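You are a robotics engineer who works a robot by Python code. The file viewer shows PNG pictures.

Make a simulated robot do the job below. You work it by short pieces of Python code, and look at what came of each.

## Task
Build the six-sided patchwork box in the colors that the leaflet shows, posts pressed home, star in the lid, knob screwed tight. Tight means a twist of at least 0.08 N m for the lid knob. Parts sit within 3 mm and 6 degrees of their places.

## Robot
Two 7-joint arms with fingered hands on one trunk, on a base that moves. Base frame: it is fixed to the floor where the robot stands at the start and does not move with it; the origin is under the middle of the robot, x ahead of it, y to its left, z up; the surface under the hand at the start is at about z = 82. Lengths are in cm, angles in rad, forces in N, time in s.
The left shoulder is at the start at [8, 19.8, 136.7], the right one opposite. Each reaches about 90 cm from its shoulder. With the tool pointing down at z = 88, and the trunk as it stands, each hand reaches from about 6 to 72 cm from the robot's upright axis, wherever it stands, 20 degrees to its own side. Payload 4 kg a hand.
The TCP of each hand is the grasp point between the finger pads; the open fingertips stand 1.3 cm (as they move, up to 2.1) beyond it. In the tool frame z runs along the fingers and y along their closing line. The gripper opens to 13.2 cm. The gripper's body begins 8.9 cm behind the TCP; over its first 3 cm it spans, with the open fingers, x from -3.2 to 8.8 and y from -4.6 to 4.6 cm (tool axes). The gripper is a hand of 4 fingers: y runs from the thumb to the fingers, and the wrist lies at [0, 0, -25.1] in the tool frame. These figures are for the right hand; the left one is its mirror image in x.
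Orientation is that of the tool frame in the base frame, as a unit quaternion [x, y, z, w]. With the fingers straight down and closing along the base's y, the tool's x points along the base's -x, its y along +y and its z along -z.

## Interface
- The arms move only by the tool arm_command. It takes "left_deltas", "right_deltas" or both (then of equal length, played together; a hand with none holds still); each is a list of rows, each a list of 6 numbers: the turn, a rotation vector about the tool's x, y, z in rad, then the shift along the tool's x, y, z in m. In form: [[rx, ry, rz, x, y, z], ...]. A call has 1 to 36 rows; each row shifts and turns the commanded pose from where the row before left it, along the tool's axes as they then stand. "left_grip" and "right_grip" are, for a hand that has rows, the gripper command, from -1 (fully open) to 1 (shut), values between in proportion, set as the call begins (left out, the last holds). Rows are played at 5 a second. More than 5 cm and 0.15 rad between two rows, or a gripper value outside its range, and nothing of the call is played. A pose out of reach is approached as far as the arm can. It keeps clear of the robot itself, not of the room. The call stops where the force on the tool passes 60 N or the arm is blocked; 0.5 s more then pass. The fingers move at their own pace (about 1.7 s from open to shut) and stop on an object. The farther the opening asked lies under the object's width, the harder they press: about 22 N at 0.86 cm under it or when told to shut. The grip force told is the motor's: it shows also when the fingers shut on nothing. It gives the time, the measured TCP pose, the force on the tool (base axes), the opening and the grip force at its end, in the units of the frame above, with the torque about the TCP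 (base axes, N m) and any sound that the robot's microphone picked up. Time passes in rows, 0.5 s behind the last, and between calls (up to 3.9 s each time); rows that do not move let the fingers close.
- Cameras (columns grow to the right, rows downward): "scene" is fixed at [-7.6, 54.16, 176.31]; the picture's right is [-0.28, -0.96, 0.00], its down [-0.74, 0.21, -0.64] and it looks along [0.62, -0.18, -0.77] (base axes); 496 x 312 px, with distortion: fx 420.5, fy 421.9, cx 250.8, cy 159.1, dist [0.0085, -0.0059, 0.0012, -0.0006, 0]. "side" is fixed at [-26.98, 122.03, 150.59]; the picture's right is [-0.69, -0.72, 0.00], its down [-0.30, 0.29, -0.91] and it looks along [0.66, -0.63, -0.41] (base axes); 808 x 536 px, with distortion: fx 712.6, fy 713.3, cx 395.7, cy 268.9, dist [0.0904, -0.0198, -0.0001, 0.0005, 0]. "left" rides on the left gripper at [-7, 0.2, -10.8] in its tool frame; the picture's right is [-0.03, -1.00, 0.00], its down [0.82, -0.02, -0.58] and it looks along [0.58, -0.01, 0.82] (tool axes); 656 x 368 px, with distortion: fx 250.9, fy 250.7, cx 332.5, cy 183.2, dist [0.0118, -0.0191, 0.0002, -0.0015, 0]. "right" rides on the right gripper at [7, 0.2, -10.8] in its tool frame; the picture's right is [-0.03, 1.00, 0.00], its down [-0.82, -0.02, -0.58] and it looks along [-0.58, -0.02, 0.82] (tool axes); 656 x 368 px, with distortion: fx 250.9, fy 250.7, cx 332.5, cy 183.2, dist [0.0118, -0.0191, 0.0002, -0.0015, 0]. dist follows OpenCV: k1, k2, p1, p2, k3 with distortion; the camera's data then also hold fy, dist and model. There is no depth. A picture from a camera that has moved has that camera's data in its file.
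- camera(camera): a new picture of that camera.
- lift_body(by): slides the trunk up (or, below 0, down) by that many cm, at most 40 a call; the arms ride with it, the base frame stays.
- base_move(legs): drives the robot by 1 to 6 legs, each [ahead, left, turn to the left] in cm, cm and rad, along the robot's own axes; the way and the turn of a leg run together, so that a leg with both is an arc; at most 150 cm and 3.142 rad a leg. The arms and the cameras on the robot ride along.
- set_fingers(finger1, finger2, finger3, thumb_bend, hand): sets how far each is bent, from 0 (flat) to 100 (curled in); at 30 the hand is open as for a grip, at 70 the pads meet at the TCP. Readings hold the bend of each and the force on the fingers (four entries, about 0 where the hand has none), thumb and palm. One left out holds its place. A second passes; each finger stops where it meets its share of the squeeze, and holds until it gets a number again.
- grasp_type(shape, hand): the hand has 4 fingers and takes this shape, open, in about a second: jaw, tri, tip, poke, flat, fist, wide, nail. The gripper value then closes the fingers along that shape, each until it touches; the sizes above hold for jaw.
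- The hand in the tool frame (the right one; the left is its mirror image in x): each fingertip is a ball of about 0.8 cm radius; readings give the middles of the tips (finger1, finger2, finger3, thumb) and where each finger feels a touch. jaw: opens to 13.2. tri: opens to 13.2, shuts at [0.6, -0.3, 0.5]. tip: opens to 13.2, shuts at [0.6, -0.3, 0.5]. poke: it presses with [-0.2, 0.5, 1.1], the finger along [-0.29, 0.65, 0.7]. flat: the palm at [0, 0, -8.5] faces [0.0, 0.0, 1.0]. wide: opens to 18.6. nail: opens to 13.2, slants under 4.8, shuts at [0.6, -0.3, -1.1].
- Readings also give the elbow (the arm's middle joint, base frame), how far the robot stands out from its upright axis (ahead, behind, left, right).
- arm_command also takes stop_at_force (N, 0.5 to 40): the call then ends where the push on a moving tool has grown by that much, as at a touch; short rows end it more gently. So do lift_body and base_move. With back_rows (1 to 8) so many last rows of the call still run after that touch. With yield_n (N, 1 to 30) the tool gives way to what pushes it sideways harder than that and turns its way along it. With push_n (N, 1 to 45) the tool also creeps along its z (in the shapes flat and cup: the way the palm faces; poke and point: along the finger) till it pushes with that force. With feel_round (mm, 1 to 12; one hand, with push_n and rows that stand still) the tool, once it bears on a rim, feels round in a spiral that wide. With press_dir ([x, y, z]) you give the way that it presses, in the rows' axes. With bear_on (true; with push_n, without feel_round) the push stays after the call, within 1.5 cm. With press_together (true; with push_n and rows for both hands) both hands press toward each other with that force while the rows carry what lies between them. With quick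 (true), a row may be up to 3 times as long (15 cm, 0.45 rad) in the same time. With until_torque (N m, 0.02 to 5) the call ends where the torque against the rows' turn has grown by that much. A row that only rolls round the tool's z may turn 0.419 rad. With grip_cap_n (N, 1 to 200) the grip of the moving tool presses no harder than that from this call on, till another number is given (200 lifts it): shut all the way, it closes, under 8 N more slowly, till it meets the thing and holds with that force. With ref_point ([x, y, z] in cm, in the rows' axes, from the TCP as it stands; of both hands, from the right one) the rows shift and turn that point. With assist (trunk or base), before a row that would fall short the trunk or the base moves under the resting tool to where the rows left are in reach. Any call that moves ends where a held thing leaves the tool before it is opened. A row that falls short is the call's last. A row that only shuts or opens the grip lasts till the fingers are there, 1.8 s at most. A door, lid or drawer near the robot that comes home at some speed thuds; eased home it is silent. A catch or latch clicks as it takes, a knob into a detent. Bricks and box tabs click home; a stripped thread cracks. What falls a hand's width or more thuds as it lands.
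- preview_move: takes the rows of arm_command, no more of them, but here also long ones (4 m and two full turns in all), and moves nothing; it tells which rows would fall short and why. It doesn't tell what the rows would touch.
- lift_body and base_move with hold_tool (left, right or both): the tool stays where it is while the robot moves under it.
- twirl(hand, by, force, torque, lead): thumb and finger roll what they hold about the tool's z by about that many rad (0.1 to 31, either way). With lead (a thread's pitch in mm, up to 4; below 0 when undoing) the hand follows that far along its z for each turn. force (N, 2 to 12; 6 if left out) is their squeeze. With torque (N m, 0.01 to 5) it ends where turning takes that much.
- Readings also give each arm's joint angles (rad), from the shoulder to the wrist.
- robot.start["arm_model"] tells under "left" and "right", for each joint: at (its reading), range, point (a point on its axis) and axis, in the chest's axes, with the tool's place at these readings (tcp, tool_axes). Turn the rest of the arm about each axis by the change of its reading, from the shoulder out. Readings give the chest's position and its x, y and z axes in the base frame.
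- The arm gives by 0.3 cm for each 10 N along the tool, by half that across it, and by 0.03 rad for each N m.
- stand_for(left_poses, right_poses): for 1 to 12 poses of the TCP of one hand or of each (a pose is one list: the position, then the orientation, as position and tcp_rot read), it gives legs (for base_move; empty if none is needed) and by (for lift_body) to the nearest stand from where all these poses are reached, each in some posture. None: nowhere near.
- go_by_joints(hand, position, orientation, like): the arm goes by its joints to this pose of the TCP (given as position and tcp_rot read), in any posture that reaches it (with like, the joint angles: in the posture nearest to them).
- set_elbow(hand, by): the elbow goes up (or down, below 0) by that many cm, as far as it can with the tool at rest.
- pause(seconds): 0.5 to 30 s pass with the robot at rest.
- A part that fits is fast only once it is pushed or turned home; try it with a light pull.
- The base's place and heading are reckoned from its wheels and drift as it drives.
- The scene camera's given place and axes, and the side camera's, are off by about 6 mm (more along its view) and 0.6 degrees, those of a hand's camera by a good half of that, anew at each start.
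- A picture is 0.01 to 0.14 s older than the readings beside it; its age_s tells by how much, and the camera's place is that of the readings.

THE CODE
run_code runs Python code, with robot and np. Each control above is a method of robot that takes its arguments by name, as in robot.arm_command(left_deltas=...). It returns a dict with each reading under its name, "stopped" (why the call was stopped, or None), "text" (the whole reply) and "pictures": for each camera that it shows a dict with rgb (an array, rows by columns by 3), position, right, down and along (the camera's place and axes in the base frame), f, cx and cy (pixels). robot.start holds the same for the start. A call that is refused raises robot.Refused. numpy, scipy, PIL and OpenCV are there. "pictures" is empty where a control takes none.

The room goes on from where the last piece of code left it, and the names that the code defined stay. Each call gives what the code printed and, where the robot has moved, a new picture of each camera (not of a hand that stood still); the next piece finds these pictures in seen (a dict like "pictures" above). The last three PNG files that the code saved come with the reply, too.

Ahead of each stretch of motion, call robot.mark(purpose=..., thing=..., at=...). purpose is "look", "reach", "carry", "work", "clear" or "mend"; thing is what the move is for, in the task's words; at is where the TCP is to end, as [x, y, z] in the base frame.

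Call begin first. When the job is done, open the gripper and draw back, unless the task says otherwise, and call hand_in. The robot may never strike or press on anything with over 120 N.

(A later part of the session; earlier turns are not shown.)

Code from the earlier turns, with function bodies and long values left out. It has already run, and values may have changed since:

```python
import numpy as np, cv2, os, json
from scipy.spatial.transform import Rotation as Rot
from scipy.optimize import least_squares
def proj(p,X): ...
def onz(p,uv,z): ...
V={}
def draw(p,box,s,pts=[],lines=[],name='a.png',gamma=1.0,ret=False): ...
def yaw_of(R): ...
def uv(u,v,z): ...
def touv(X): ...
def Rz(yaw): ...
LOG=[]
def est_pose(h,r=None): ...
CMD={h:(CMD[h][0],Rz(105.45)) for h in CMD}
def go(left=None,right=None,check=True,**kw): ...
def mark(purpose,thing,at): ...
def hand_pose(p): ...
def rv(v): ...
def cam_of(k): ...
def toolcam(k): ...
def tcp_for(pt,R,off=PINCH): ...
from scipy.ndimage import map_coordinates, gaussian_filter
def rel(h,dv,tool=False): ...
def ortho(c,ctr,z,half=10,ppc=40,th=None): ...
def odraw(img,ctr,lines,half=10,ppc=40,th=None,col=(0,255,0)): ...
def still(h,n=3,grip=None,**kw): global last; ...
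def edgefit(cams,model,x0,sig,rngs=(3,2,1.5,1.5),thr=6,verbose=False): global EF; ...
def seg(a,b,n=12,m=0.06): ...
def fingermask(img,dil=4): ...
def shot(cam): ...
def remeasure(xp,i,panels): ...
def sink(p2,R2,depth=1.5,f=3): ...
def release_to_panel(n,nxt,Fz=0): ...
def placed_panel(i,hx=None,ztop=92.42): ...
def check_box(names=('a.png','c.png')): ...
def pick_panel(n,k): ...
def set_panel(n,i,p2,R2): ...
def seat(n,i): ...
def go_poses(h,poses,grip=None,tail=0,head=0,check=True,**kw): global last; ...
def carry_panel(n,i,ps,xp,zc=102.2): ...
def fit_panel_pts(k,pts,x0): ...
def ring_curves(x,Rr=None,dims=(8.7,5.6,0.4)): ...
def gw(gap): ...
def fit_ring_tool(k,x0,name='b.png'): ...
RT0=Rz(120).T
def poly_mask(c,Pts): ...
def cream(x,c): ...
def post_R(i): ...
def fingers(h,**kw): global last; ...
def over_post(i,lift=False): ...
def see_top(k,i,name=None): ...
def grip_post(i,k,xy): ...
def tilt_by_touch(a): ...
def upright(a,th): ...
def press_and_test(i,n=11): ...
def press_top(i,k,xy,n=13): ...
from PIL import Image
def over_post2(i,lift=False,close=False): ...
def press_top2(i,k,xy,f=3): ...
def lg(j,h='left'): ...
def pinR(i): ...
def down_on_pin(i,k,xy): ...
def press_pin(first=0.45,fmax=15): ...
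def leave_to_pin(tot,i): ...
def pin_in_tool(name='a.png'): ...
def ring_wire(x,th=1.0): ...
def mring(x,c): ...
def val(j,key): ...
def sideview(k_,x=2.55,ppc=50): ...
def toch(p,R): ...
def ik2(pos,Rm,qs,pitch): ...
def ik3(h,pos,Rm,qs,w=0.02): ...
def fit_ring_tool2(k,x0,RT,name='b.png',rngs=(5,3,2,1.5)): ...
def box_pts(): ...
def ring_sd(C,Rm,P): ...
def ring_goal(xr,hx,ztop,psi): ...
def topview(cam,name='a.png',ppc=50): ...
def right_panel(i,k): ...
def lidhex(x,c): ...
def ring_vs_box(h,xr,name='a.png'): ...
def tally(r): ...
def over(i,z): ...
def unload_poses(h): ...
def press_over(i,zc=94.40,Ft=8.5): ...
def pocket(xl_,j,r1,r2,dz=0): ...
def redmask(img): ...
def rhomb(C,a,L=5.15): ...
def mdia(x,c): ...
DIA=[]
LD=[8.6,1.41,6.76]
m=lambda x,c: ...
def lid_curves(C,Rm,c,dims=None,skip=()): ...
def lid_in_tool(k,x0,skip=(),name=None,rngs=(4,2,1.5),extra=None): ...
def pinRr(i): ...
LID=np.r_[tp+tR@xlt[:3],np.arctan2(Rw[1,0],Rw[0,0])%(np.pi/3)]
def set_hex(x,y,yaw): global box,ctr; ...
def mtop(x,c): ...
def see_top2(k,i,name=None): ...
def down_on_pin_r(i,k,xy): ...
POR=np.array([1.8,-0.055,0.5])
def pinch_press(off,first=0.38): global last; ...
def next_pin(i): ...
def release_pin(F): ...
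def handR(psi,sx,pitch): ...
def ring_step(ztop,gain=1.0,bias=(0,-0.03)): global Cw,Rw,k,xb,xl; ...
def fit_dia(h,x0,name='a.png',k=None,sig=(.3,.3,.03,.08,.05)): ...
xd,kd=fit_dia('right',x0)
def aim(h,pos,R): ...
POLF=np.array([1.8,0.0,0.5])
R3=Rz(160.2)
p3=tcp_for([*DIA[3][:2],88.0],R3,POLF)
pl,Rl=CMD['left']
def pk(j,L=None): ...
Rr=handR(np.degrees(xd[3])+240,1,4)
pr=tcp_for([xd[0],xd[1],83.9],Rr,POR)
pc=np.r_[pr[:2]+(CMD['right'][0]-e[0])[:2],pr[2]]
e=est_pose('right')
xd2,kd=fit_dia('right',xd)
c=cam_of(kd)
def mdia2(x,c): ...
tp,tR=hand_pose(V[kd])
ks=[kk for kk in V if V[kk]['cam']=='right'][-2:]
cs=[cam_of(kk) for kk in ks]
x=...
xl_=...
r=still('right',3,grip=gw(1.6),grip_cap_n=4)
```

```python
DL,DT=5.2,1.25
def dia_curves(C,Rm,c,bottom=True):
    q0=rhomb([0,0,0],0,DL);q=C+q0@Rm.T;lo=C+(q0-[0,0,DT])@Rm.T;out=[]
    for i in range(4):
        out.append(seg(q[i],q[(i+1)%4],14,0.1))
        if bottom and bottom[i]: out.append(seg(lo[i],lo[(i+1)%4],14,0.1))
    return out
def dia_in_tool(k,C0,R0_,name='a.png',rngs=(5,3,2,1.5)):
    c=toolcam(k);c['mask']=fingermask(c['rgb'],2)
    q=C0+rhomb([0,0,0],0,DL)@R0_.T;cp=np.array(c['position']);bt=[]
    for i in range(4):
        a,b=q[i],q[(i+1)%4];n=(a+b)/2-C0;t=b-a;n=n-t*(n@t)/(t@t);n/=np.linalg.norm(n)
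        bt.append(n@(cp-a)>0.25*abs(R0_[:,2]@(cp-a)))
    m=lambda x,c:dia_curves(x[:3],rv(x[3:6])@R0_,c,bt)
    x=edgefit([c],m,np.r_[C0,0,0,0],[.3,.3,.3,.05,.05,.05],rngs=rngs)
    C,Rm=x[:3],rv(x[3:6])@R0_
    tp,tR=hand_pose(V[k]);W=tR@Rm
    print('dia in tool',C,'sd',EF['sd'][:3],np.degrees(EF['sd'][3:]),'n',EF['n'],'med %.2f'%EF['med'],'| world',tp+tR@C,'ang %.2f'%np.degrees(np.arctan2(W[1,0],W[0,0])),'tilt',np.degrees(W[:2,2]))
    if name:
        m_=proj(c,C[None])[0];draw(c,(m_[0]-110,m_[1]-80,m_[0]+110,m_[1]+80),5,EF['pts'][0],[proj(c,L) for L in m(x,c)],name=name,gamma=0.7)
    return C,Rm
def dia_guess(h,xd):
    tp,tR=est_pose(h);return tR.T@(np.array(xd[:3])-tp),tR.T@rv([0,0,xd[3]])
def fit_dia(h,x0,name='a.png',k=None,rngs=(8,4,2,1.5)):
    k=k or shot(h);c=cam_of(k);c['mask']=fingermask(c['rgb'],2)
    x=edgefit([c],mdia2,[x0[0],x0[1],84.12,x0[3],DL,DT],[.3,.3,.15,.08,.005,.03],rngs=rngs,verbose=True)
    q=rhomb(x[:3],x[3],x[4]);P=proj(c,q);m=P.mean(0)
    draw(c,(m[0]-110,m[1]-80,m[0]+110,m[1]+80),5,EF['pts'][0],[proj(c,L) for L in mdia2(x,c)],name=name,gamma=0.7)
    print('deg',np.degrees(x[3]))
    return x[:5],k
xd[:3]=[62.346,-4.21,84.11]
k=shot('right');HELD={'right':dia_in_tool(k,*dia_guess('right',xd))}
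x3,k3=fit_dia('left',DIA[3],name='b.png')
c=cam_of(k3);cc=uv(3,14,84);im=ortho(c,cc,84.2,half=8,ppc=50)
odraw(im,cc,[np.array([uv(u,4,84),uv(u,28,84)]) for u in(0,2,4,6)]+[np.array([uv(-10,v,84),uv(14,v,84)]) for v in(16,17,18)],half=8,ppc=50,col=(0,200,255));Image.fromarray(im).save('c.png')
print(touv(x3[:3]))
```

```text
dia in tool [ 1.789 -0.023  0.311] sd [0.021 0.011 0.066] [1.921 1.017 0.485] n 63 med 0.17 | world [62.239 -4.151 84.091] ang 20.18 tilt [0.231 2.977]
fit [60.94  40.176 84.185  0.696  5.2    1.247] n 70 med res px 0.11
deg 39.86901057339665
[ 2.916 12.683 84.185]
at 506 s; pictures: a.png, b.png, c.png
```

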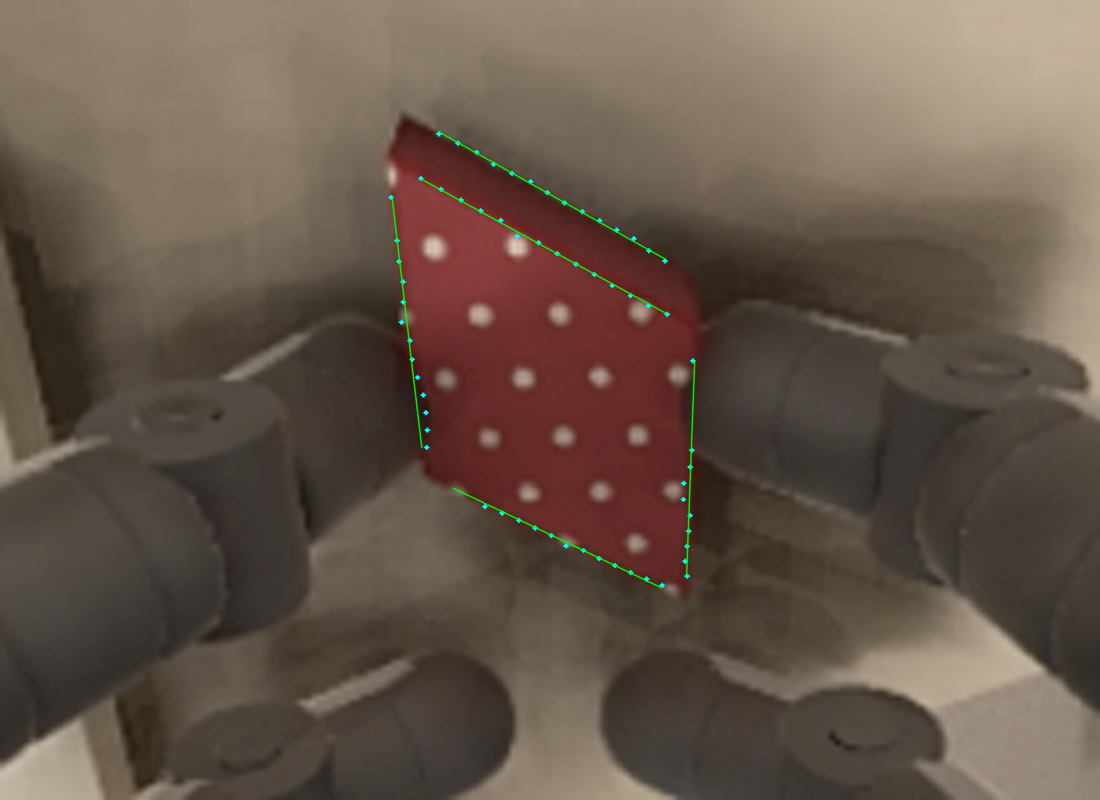

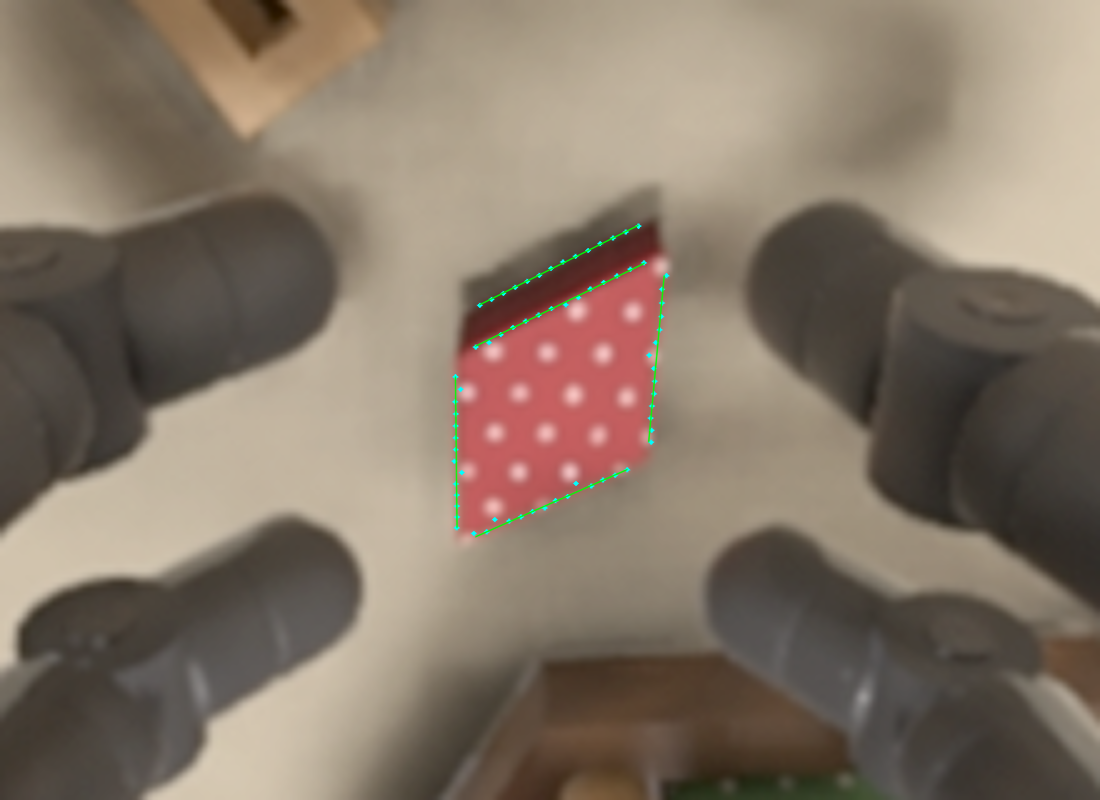

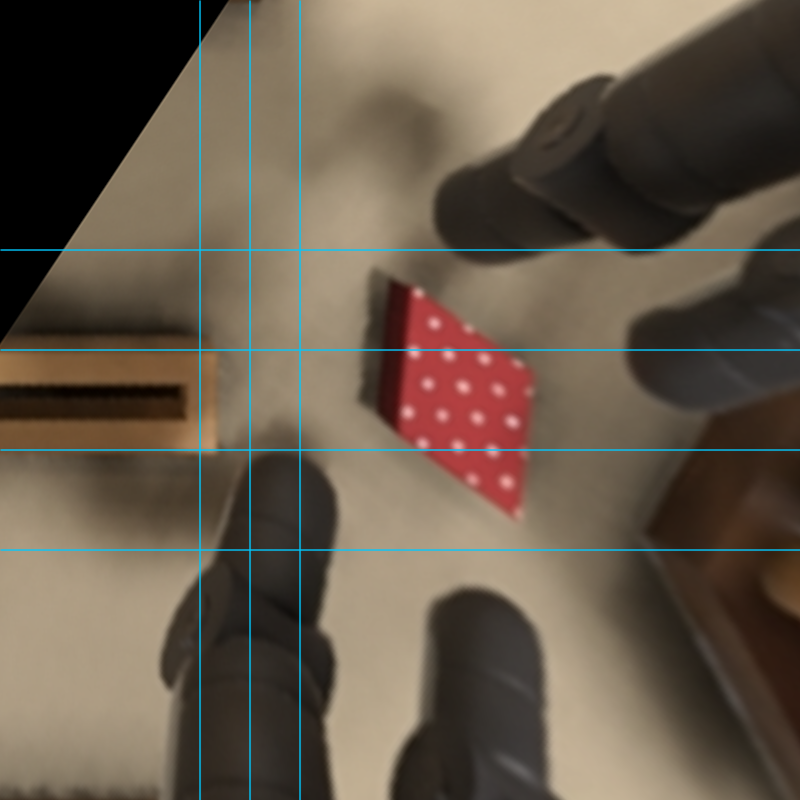

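```python
LID=np.array([62.73,8.44,84.63,LID[3]])
def wrap(a,m=360): return (a+m/2)%m-m/2
def dia_goal(h,j,hgt,psi,L=None,held=None):
    C,Rm=held or HELD[h];e=est_pose(h);W=e[1]@Rm;ang=np.degrees(np.arctan2(W[1,0],W[0,0]))
    c_,a_=pk(j,L);d0=wrap(psi-yaw_of(e[1]));d=d0+wrap(a_-ang-d0,180)
    Rn=rv([0,0,np.radians(d)])@e[1]
    return aim(h,c_+[0,0,DT+hgt]-Rn@C,Rn)
g=dia_goal('right',2,0.8,285.8);print(g[0],yaw_of(g[1]))
R3=Rz(np.degrees(x3[3])+120);t3=tcp_for([x3[0],x3[1],x3[2]-0.27],R3,POLF);g3=aim('left',t3,R3);print(t3,g3[0],CMD['left'][0])
mark('reach','diamond',t3)
fingers('left',finger1=68,thumb_bend=68)
pr,Rr=CMD['right']
mark('carry','diamond',g[0])
r=go(left=[(g3[0]+[0,0,2],g3[1]),g3],right=[(pr+[0,0,3.3],Rr),(np.r_[g[0][:2],pr[2]+3.3],g[1]),g],step=2.5,rstep=0.1,rad=1.5,grip_cap_n=4);tally(r)
e=est_pose('left');print('left pinch',e[0]+e[1]@POLF,r['left_fingertips'])
x3b,k3=fit_dia('left',x3,name='b.png')
k=shot('right');HELD['right']=dia_in_tool(k,*HELD['right'])
```

```text
[58.104  4.97  86.884] 285.4037691809
[61.559 41.866 84.415] [61.854 42.062 84.71 ] [61.514 41.929 88.5  ]
bend [67.0, 59.0, 59.0, 68.0] ff [0.1, 0.1, 0.0, 0.0, 0.0, 0.1] touch None F [0.3, 0.2, -0.8] 
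left rows 8 cmd [61.854 42.062 84.71 ] est-cmd [-0.238 -0.321 -0.281] yaw 159.97 tilt [-0.018 -0.078]
right rows 8 cmd [58.104  4.97  86.884] est-cmd [ 0.032 -0.061  0.095] yaw 286.02 tilt [-3.836 -1.273]
t=510.0 stopped=None
 left pos [61.56, 41.72, 84.39] F [0.2, 0.8, 0.0] T [0.0, -0.02, 0.01] gap 0.77 gf 0.0 ff [0.0, 0.1, 0.0, 0.0, 0.0, 0.0]
 right pos [58.1, 4.99, 86.96] F [-0.5, 0.0, -0.1] T [0.0, 0.01, -0.01] gap 2.1 gf 4.0 ff [4.0, 0.0, 0.1, 0.1, 4.0, 0.1]
  right_touch: [[1.83, 1.29, 0.48], None, None, [1.8, -1.35, 0.57]]
  left joints allow a turn about the tool's z of: [1.92, -4.189]
  right joints allow a turn about the tool's z of: [5.934, -0.524]
left pinch [60.999 40.049 83.931] [[-1.79, 1.12, 0.46], [1.77, 2.61, 0.55], [1.79, -2.62, 0.53], [-1.95, -1.09, 0.52]]
fit [60.935 40.083 84.164  0.699  5.2    1.258] n 69 med res px 0.11
deg 40.044079809694104
dia in tool [ 1.949  0.021 -0.194] sd [0.021 0.009 0.059] [1.039 0.765 0.295] n 56 med 0.17 | world [60.023  5.429 87.035] ang 44.06 tilt [-7.303 -0.167]
at 510 s; pictures: scene, right, left, side, b.png, a.png
```

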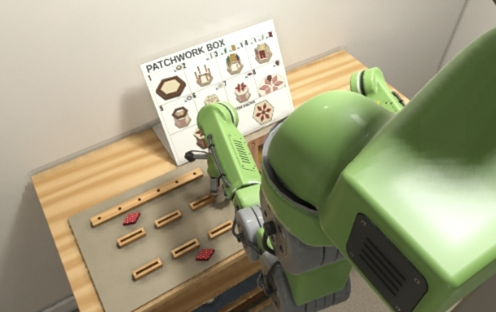

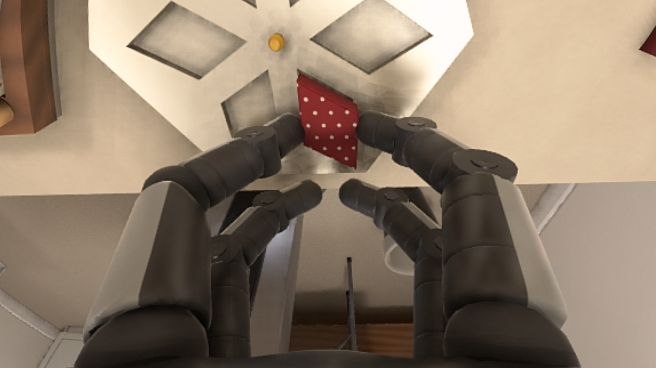

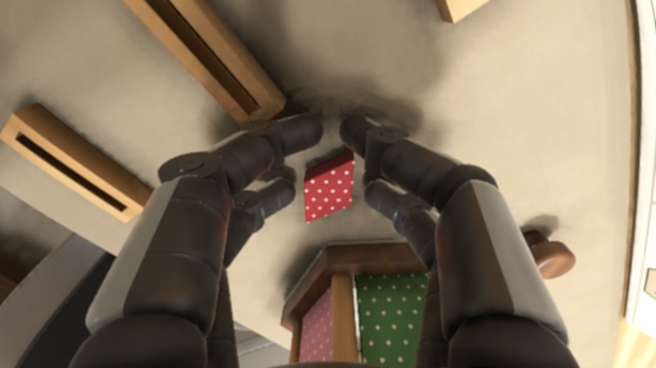

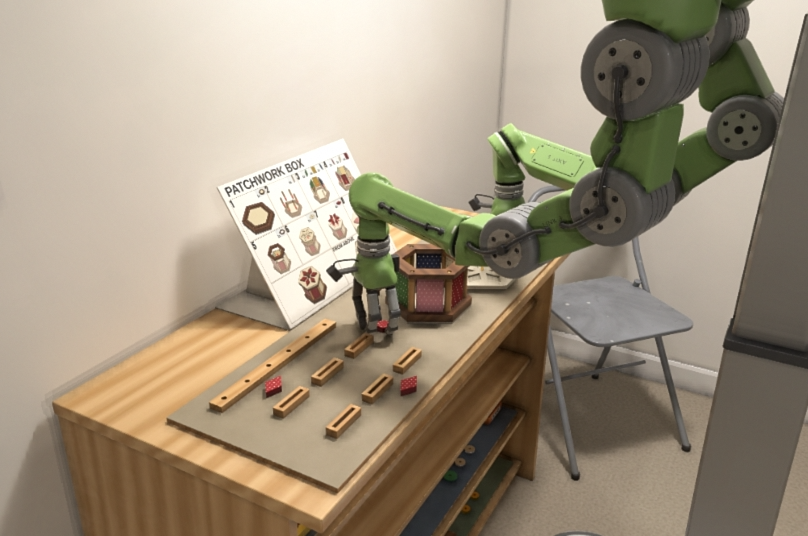

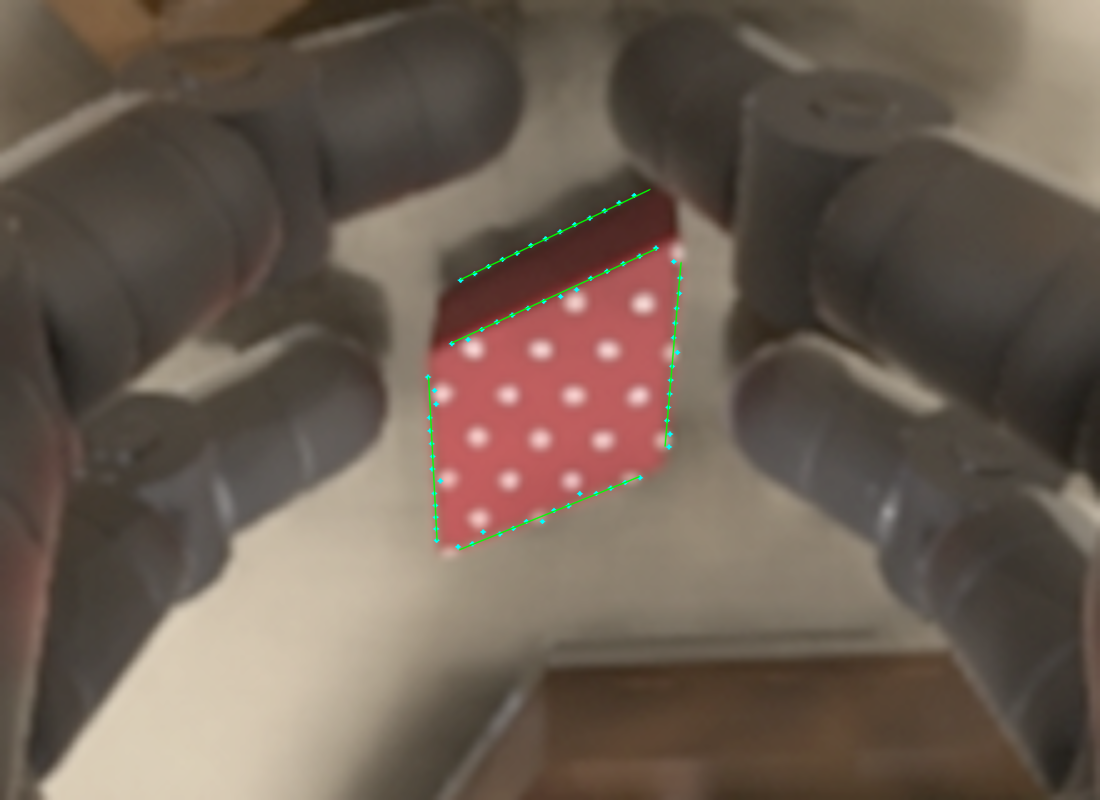

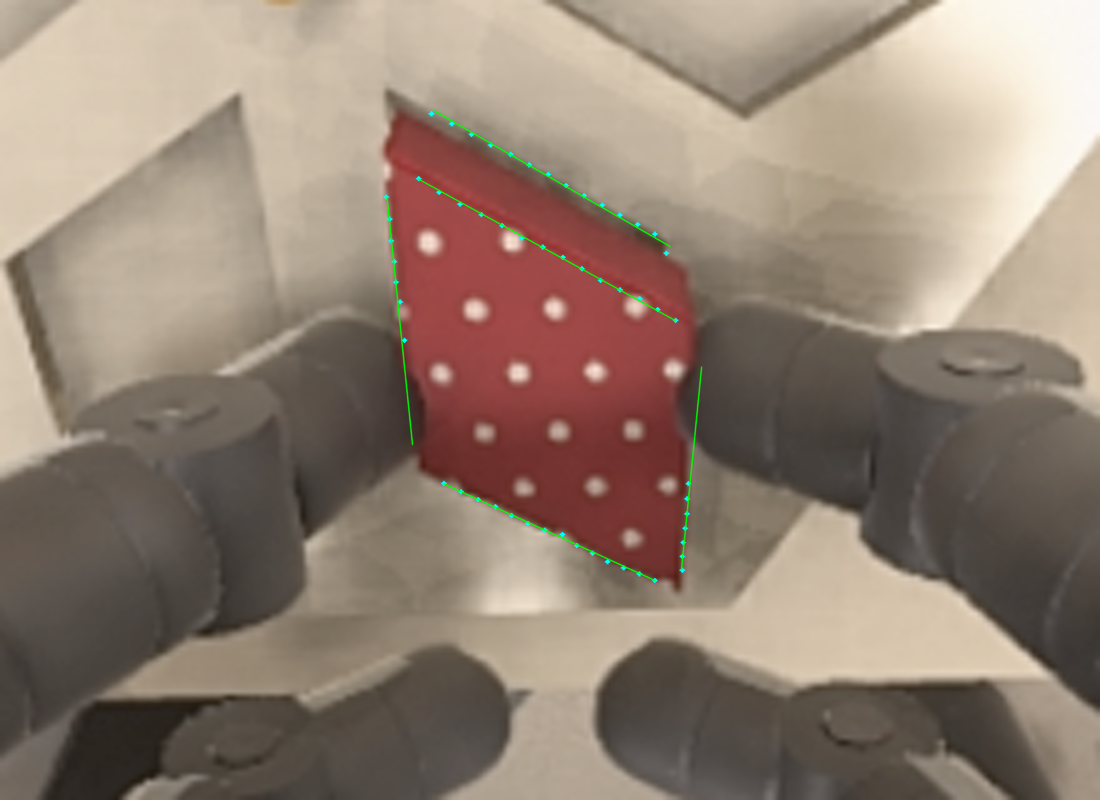

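```python
from scipy import ndimage as ndi
def find_dots(c,q,inset=0.22):
    C=q.mean(0);qi=C+(q-C)*(1-inset/1.3)
    mk=poly_mask(c,qi)>0
    f=c['rgb'].astype(np.float32);g=f[...,1]+f[...,2]
    s=gaussian_filter(g,0.9)-gaussian_filter(g,2.5)
    mx=(s==ndi.maximum_filter(s,5))&mk&(s>0.35*s[mk].max())
    if 'mask' in c:mx&=c['mask']==0
    out=[]
    for y,x in zip(*np.nonzero(mx)):
        dx=0.5*(s[y,x-1]-s[y,x+1])/(s[y,x-1]-2*s[y,x]+s[y,x+1]);dy=0.5*(s[y-1,x]-s[y+1,x])/(s[y-1,x]-2*s[y,x]+s[y+1,x])
        out.append([x+dx,y+dy])
    return np.array(out)
def dots_model(k,xd):
    c=cam_of(k);c['mask']=fingermask(c['rgb'],2);d=find_dots(c,rhomb(xd[:3],xd[3],DL))
    return (onz(c,d,xd[2])-xd[:3])@rv([0,0,xd[3]])
xd=np.array([62.346,-4.211,84.111,0.342,5.2])
DOTS={'right':dots_model('R265',xd),'left':dots_model(k3,x3b)}
print(DOTS)
REDP=np.array([-1,1,0])/2**.5
def dia_in_tool(k,C0,R0_,name='a.png',dots=None):
    c=toolcam(k);c['mask']=fingermask(c['rgb'],3);h=V[k]['cam'];D=DOTS[h] if dots is None else dots
    d=find_dots(c,C0+rhomb([0,0,0],0,DL)@R0_.T);x=np.zeros(6)
    P=lambda x:proj(c,C0+x[:3]+D@(rv(x[3:])@R0_).T)
    for it,lim in enumerate((5,2,1)):
        p=P(x);dist=np.linalg.norm(p[:,None]-d[None],axis=2);j=dist.argmin(1);ok=dist.min(1)<lim
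        s=least_squares(lambda x:np.r_[((P(x)-d[j])[ok]/0.1).ravel(),x/[.3,.3,.15,.06,.06,.06]],x,loss='cauchy');x=s.x
    C,Rm=C0+x[:3],rv(x[3:])@R0_;sd=np.sqrt(np.diag(np.linalg.inv(s.jac.T@s.jac)))
    tp,tR=hand_pose(V[k]);W=tR@Rm
    print('dia in tool',C,'sd',sd[:3],np.degrees(sd[3:]),'n',ok.sum(),'rms %.2f'%np.sqrt(np.mean((P(x)-d[j])[ok]**2)),'| world',tp+tR@C,'ang %.2f'%np.degrees(np.arctan2(W[1,0],W[0,0])),'tilt',np.degrees(W[:2,2]))
    if name:
        m_=proj(c,C[None])[0];draw(c,(m_[0]-110,m_[1]-80,m_[0]+110,m_[1]+80),5,P(x),[proj(c,L) for L in dia_curves(C,Rm,c,[1,1,1,1])],name=name,gamma=0.7)
    return C,Rm
ks=[kk for kk in V if V[kk]['cam']=='right'][-2:];print(ks)
tp,tR=hand_pose(V[ks[0]]);g0=(tR.T@(np.array([62.25,-4.15,84.11])-tp),tR.T@rv([0,0,0.35]))
H0=dia_in_tool(ks[0],*g0,name='a.png')
H1=dia_in_tool(ks[1],*H0,name='b.png')
```

```text
{'right': array([[ 1.807,  0.092,  0.   ],
       [ 1.099,  0.091,  0.   ],
       [ 0.742, -0.524,  0.   ],
       [ 0.396,  0.102,  0.   ],
       [ 0.037, -0.518,  0.   ],
       [ 0.747,  0.712,  0.   ],
       [ 0.049,  0.713,  0.   ],
       [-0.312,  0.102,  0.   ],
       [-0.669, -0.517,  0.   ],
       [-0.663,  0.716,  0.   ],
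       [-1.025,  0.097,  0.   ],
       [-1.732,  0.098,  0.   ]]), 'left': array([[ 1.377,  0.51 ,  0.   ],
       [ 1.726, -0.101,  0.   ],
       [ 0.676,  0.502,  0.   ],
       [ 1.041, -0.106,  0.   ],
       [-0.026,  0.5  ,  0.   ],
       [ 0.337, -0.111,  0.   ],
       [ 0.696, -0.713,  0.   ],
       [-0.712,  0.5  ,  0.   ],
       [-0.375, -0.111,  0.   ],
       [-0.03 , -0.713,  0.   ],
       [-1.084, -0.118,  0.   ],
       [-0.716, -0.724,  0.   ],
       [-1.776, -0.105,  0.   ]])}
['R266', 'R269']
dia in tool [ 1.801 -0.02   0.273] sd [0.014 0.003 0.033] [0.629 0.569 0.177] n 12 rms 0.11 | world [62.253 -4.156 84.128] ang 20.25 tilt [0.883 0.893]
dia in tool [ 1.808 -0.017  0.261] sd [0.015 0.003 0.035] [0.689 0.491 0.186] n 12 rms 0.10 | world [59.847  5.417 86.591] ang 45.80 tilt [0.278 1.095]
at 510 s; pictures: a.png, b.png
```

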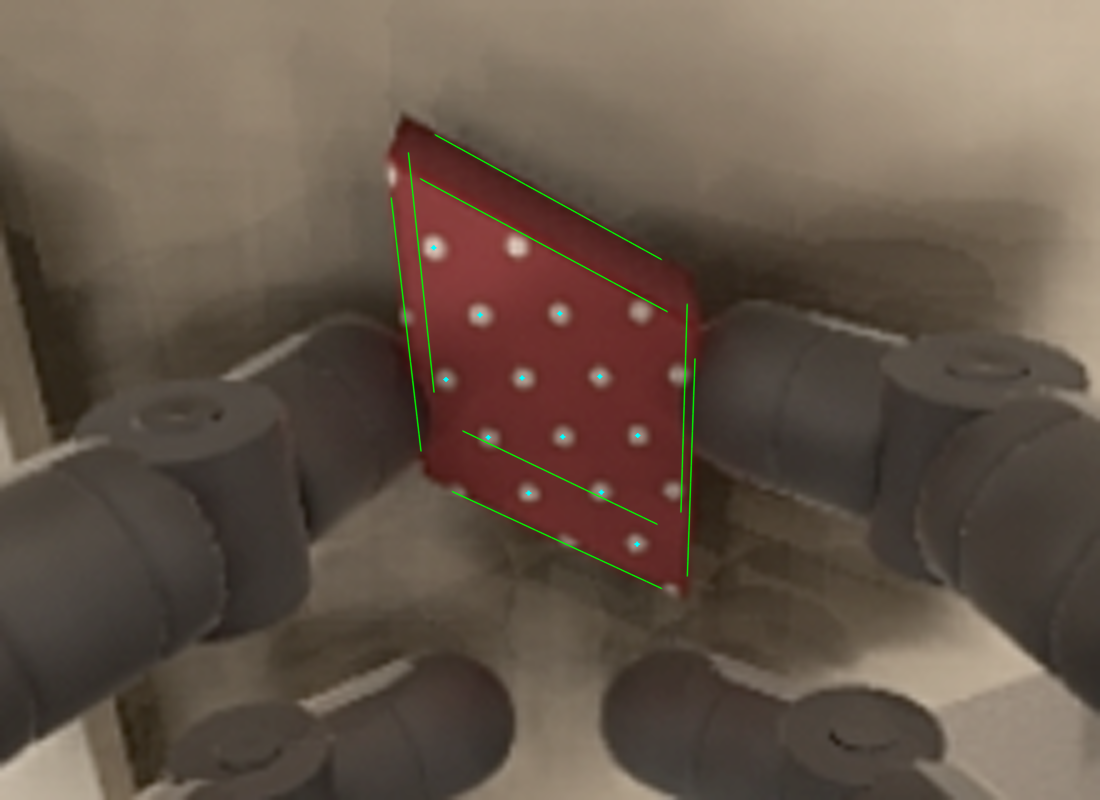

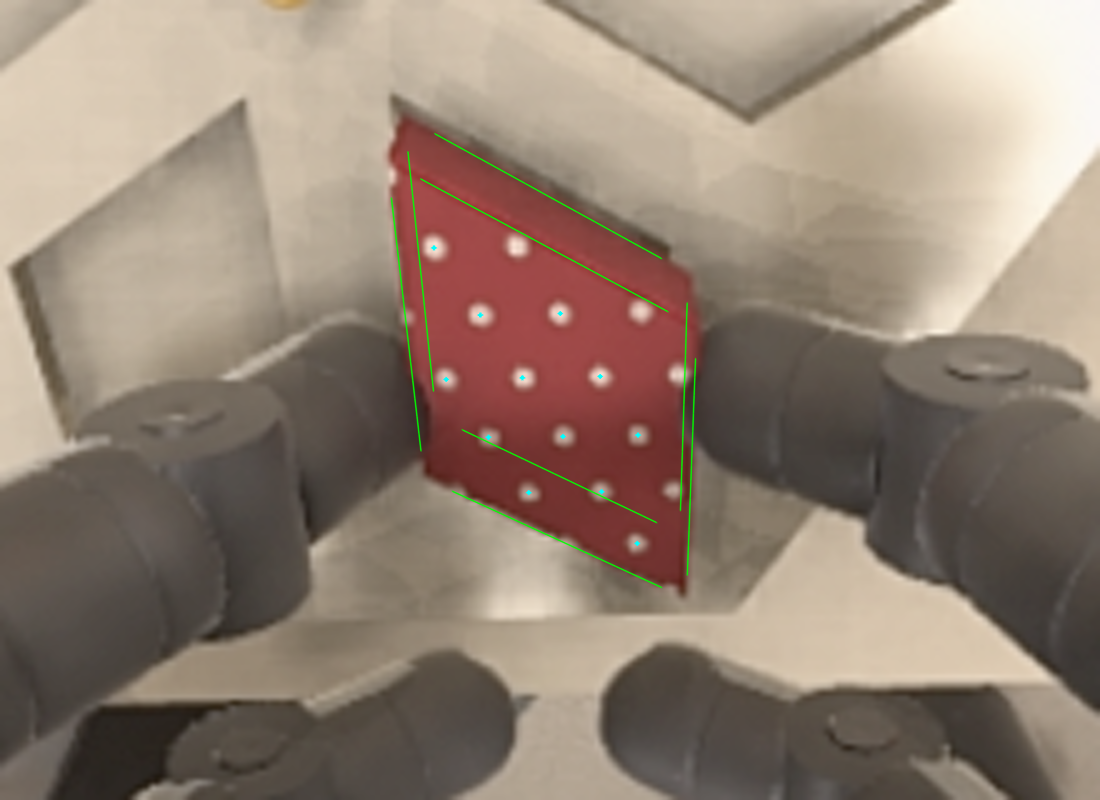

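```python
FILLED=set()
def lid_seen(k,name=None,held=None):
    h=V[k]['cam'];tp,tR=hand_pose(V[k]);c=toolcam(k)
    mk=fingermask(c['rgb'])|cv2.dilate(redmask(c['rgb']).astype(np.uint8),np.ones((7,7),np.uint8))
    R0_=tR.T@rv([0,0,LID[3]]);C0=tR.T@(LID[:3]-tp)
    if held is not None:
        q0=rhomb([0,0,0],0,DL);pts=proj(c,held[0]+np.vstack([q0,q0-[0,0,DT]])@held[1].T)
        m2=np.zeros_like(mk);cv2.fillConvexPoly(m2,cv2.convexHull(np.round(pts).astype(np.int32)),1);mk=mk|cv2.dilate(m2,np.ones((7,7),np.uint8))
    c['mask']=mk
    m=lambda x,c:lid_curves(x[:3],rv(x[3:6])@R0_,c,skip=tuple(FILLED))
    x=edgefit([c],m,np.r_[C0,0,0,0],[.3,.3,.2,.008,.008,.03],rngs=(4,2,1.5),thr=4)
    C,Rm=x[:3],rv(x[3:6])@R0_;W=tR@Rm;Cw=tp+tR@C
    print('lid',Cw,'yaw %.2f'%np.degrees(np.arctan2(W[1,0],W[0,0])),'tilt',np.degrees(W[:2,2]),'n',EF['n'],'med %.2f'%EF['med'],'sd',EF['sd'][:3])
    if name:draw(c,(100,0,560,260),3,EF['pts'][0],[proj(c,L[0]) for L in m(x,c)],name=name)
    return C,Rm,np.r_[Cw,np.arctan2(W[1,0],W[0,0])]
def dia_err(h,j,k=None,name='a.png'):
    k=k or shot(h);HELD[h]=dia_in_tool(k,*HELD[h],name=None)
    C,Rm,Lw=lid_seen(k,name,HELD[h]);Cd,Rd=HELD[h];tp,tR=hand_pose(V[k])
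    bot=Rm.T@(Cd+Rd@[0,0,-DT]-C);pc=pocket([0,0,0,0],j,LD[1],LD[2]).mean(0)
    W=Rm.T@Rd;da=wrap(-30-60*j-np.degrees(np.arctan2(W[1,0],W[0,0])),180)
    d=tR@Rm@np.r_[(pc-bot)[:2],0]
    print('to pocket (world)',d[:2],'bottom over lid %.2f'%bot[2],'turn %.2f'%da)
    return d,bot[2],da,Lw
HELD['right']=H1
d,hh,da,Lw=dia_err('right',2,ks[1])
```

```text
dia in tool [ 1.808 -0.017  0.26 ] sd [0.015 0.003 0.035] [0.691 0.489 0.187] n 12 rms 0.10 | world [59.847  5.417 86.592] ang 45.80 tilt [0.267 1.076]
lid [62.584  8.43  84.617] yaw 15.85 tilt [-0.088 -0.136] n 131 med 0.10 sd [0.003 0.006 0.009]
to pocket (world) [-0.11   0.098] bottom over lid 0.74 turn 0.05
at 510 s; pictures: a.png
```

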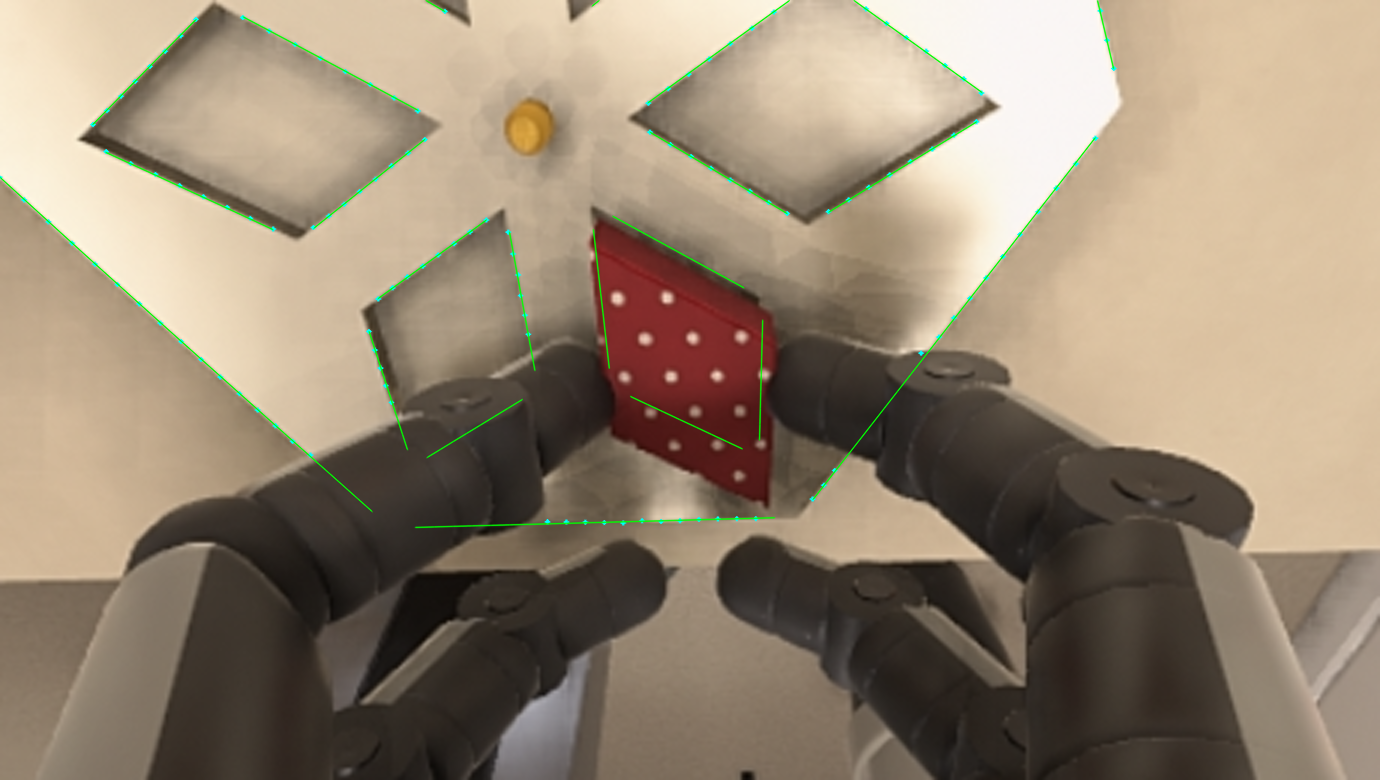

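```python
mark('reach','diamond',CMD['left'][0])
r=fingers('left',finger2=68,finger3=68);tally(r)
k=shot('left');HELD['left']=dia_in_tool(k,*dia_guess('left',x3b),name='b.png')
def dia_move(h,d,dz,da):
    p,R=CMD[h];piv=p+R@HELD[h][0];Q=rv([0,0,np.radians(da)])
    return (piv+Q@(p-piv)+d+[0,0,dz],Q@R)
g=dia_move('right',d,-(hh-0.12),da)
mark('carry','diamond',g[0])
r=go(right=[(g[0]+[0,0,0.3],g[1]),g],step=0.4,rad=0.2,grip_cap_n=4);tally(r)
d,hh,da,Lw=dia_err('right',2)
```

```text
bend [68.0, 60.0, 61.0, 68.0] ff [0.0, 1.4, 0.5, 0.1, 0.1, 0.0] touch [None, [1.72, 2.44, 1.65], [1.56, -2.17, 1.58], None] F [-0.5, 0.1, 1.6] 
dia in tool [1.776 0.08  0.33 ] sd [0.034 0.002 0.044] [0.827 0.53  0.154] n 12 rms 0.11 | world [60.94  40.096 84.155] ang 40.09 tilt [ 0.442 -0.328]
right rows 3 cmd [57.995  5.067 86.267] est-cmd [ 0.127 -0.109  0.104] yaw 285.99 tilt [-3.757 -1.303]
t=512.2 stopped=None
 right pos [58.19, 5.04, 86.32] F [0.2, -0.3, -0.3] T [0.01, 0.0, 0.0] gap 2.1 gf 4.1 ff [3.9, 0.0, 0.1, 0.0, 4.0, 0.1]
  left_touch: [None, [1.72, 2.42, 1.65], [1.53, -1.72, 1.62], None]
  right_touch: [[1.83, 1.18, 0.45], None, None, [1.79, -1.3, 0.53]]
  right joints allow a turn about the tool's z of: [5.934, -0.524]
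dia in tool [ 1.808 -0.017  0.261] sd [0.015 0.003 0.035] [0.703 0.499 0.194] n 12 rms 0.10 | world [59.834  5.465 85.986] ang 45.76 tilt [0.227 1.095]
lid [62.706  8.402 84.549] yaw 15.83 tilt [-0.097 -0.084] n 124 med 0.11 sd [0.003 0.006 0.009]
to pocket (world) [0.025 0.025] bottom over lid 0.20 turn 0.07
at 512 s; pictures: scene, right, side, b.png, a.png
```

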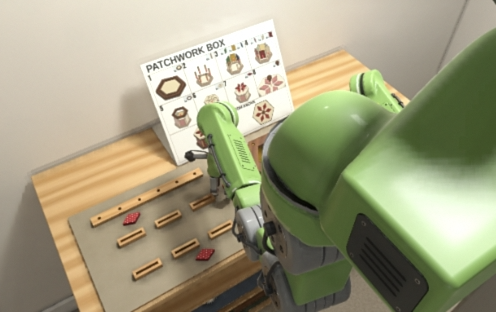

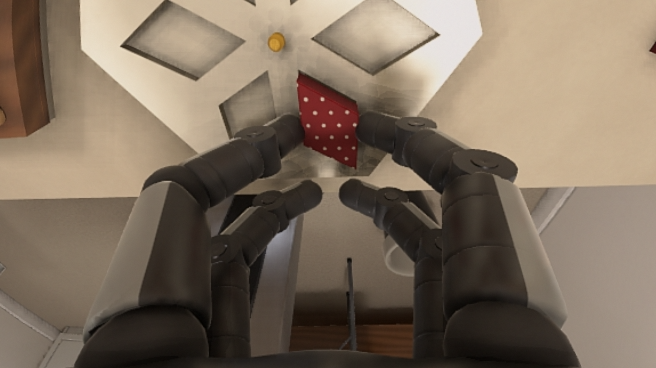

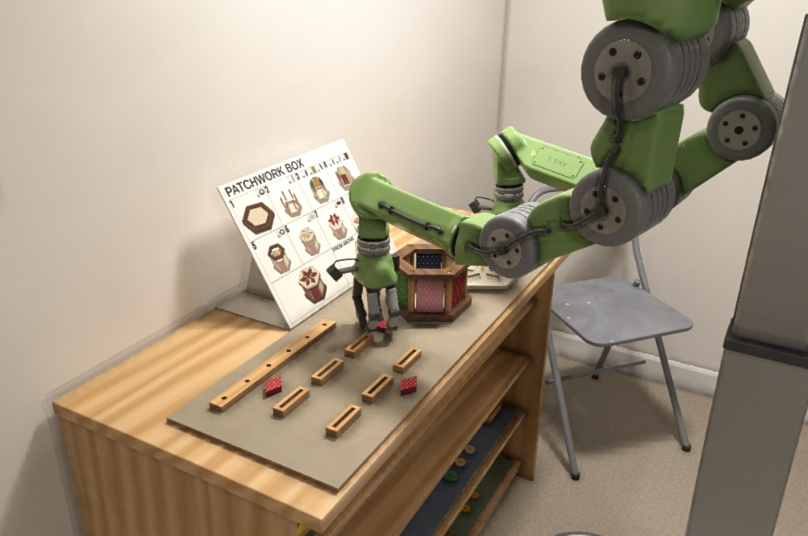

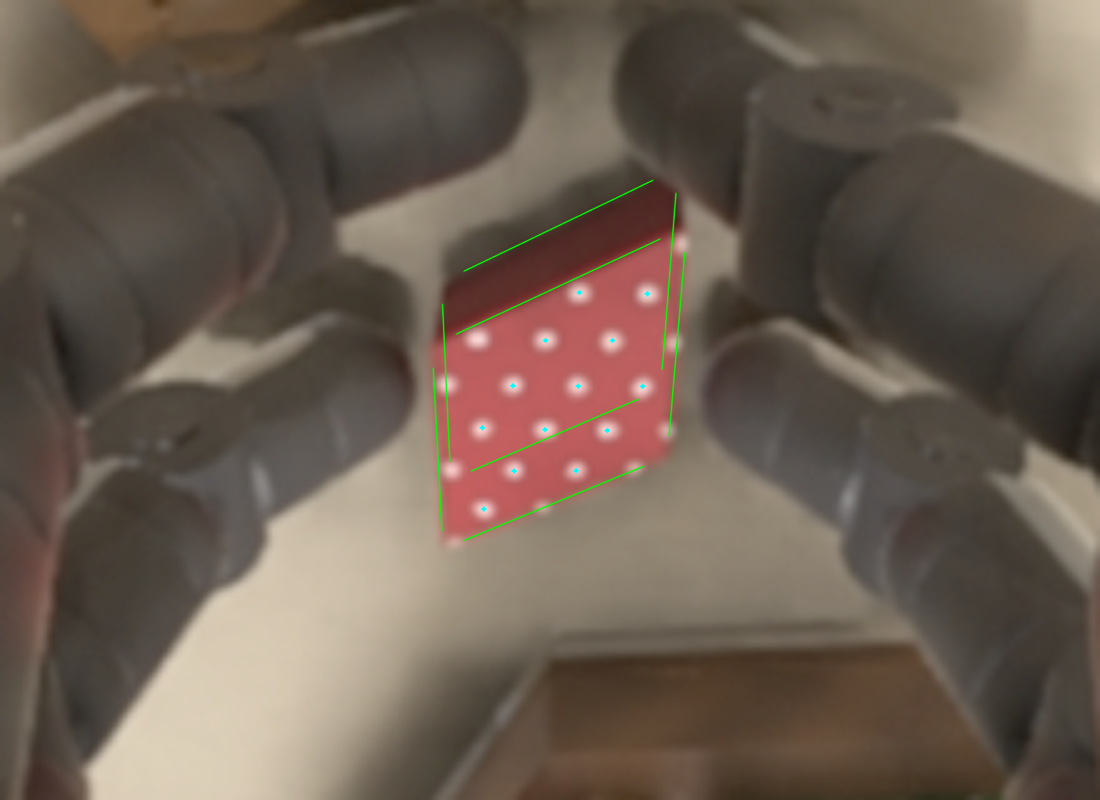

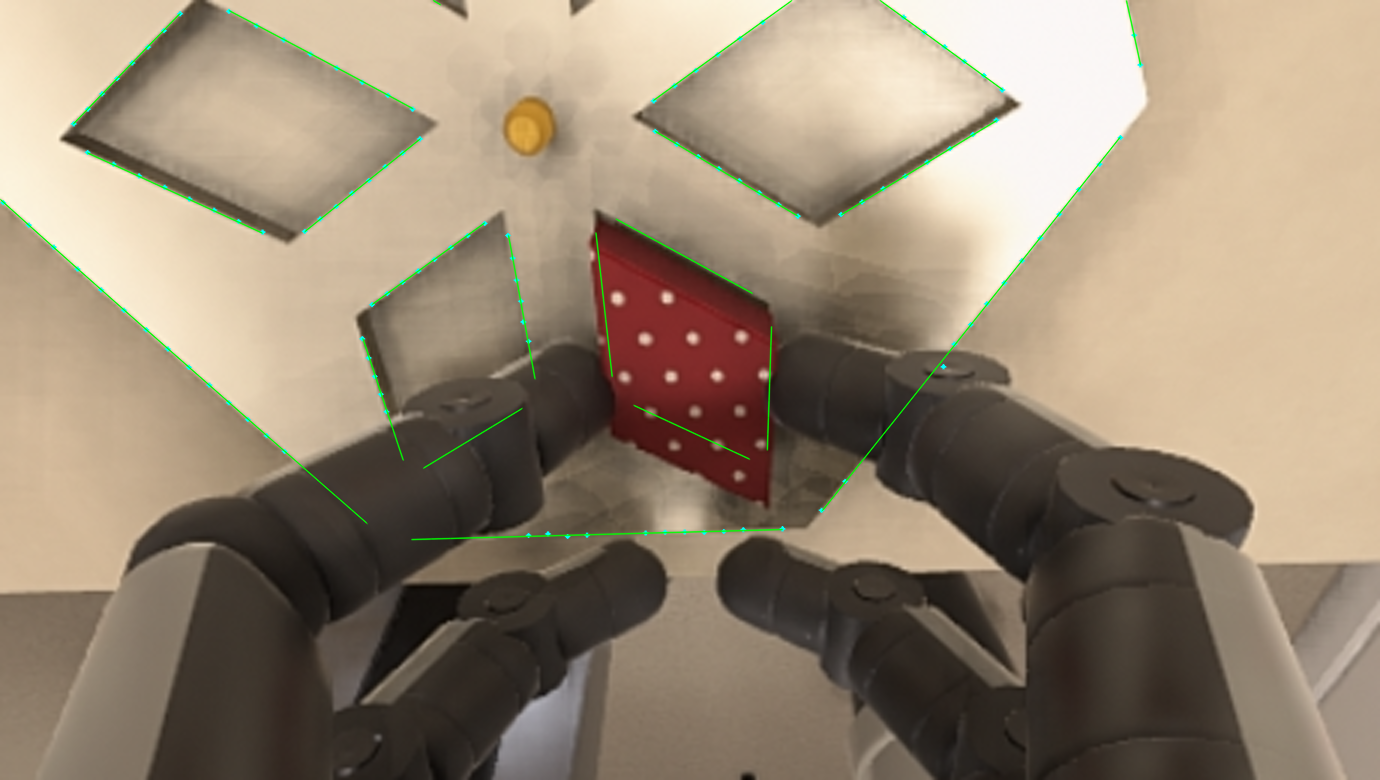

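```python
g=dia_move('right',d,-(hh+0.17),da)
r=go(left=[CMD['left']],right=[g],lgrip=gw(1.6),n=2,tail=2,grip_cap_n=4);tally(r)
print(r['left_fingertips'],r['left_bend'])
d,hh,da,Lw=dia_err('right',2)
k=shot('left');HELD['left']=dia_in_tool(k,*HELD['left'],name='b.png')
```

```text
left rows 2 cmd [61.854 42.062 84.71 ] est-cmd [-0.256 -0.318 -0.259] yaw 159.97 tilt [-0.037 -0.093]
right rows 2 cmd [58.02  5.09 85.9 ] est-cmd [ 0.106 -0.052  0.152] yaw 286.00 tilt [-3.762 -1.328]
t=513.4 stopped=None
 left pos [61.54, 41.72, 84.41] F [0.6, 0.4, 1.2] T [-0.03, 0.0, -0.01] gap 1.69 gf 0.1 ff [0.1, 0.5, 0.3, 0.0, 0.1, 0.0]
 right pos [58.08, 5.1, 86.06] F [0.7, 0.4, 0.7] T [-0.03, -0.03, 0.03] gap 2.1 gf 3.5 ff [5.0, 0.0, 0.0, 0.0, 4.1, 0.0]
  left_mean force: [-0.2, -0.02, 1.12]
  left_touch: [None, [1.54, 2.71, 1.55], [1.42, -2.23, 1.59], None]
  right_mean force: [0.1, -0.02, 1.09]
  right_touch: [[1.92, 1.43, 0.72], None, None, [1.82, -1.32, 0.5]]
  left joints allow a turn about the tool's z of: [1.92, -4.189]
  right joints allow a turn about the tool's z of: [5.76, -0.524]
[[-1.83, 1.38, 0.53], [1.85, 2.73, 0.66], [1.8, -2.22, 0.75], [-1.95, -1.47, 0.58]] [66.0, 58.0, 61.0, 66.0]
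dia in tool [ 1.806 -0.023  0.261] sd [0.015 0.003 0.036] [0.723 0.524 0.227] n 12 rms 0.10 | world [59.835  5.55  85.666] ang 45.80 tilt [0.252 1.388]
lid [62.718  8.445 84.609] yaw 15.81 tilt [-0.098 -0.116] n 118 med 0.12 sd [0.003 0.006 0.008]
to pocket (world) [ 0.036 -0.009] bottom over lid -0.18 turn 0.01
dia in tool [1.778 0.263 0.312] sd [0.042 0.003 0.055] [0.582 0.503 0.201] n 12 rms 0.16 | world [60.742 40.163 84.142] ang 39.58 tilt [ 1.054 -1.028]
at 513 s; pictures: scene, right, left, side, a.png, b.png
```

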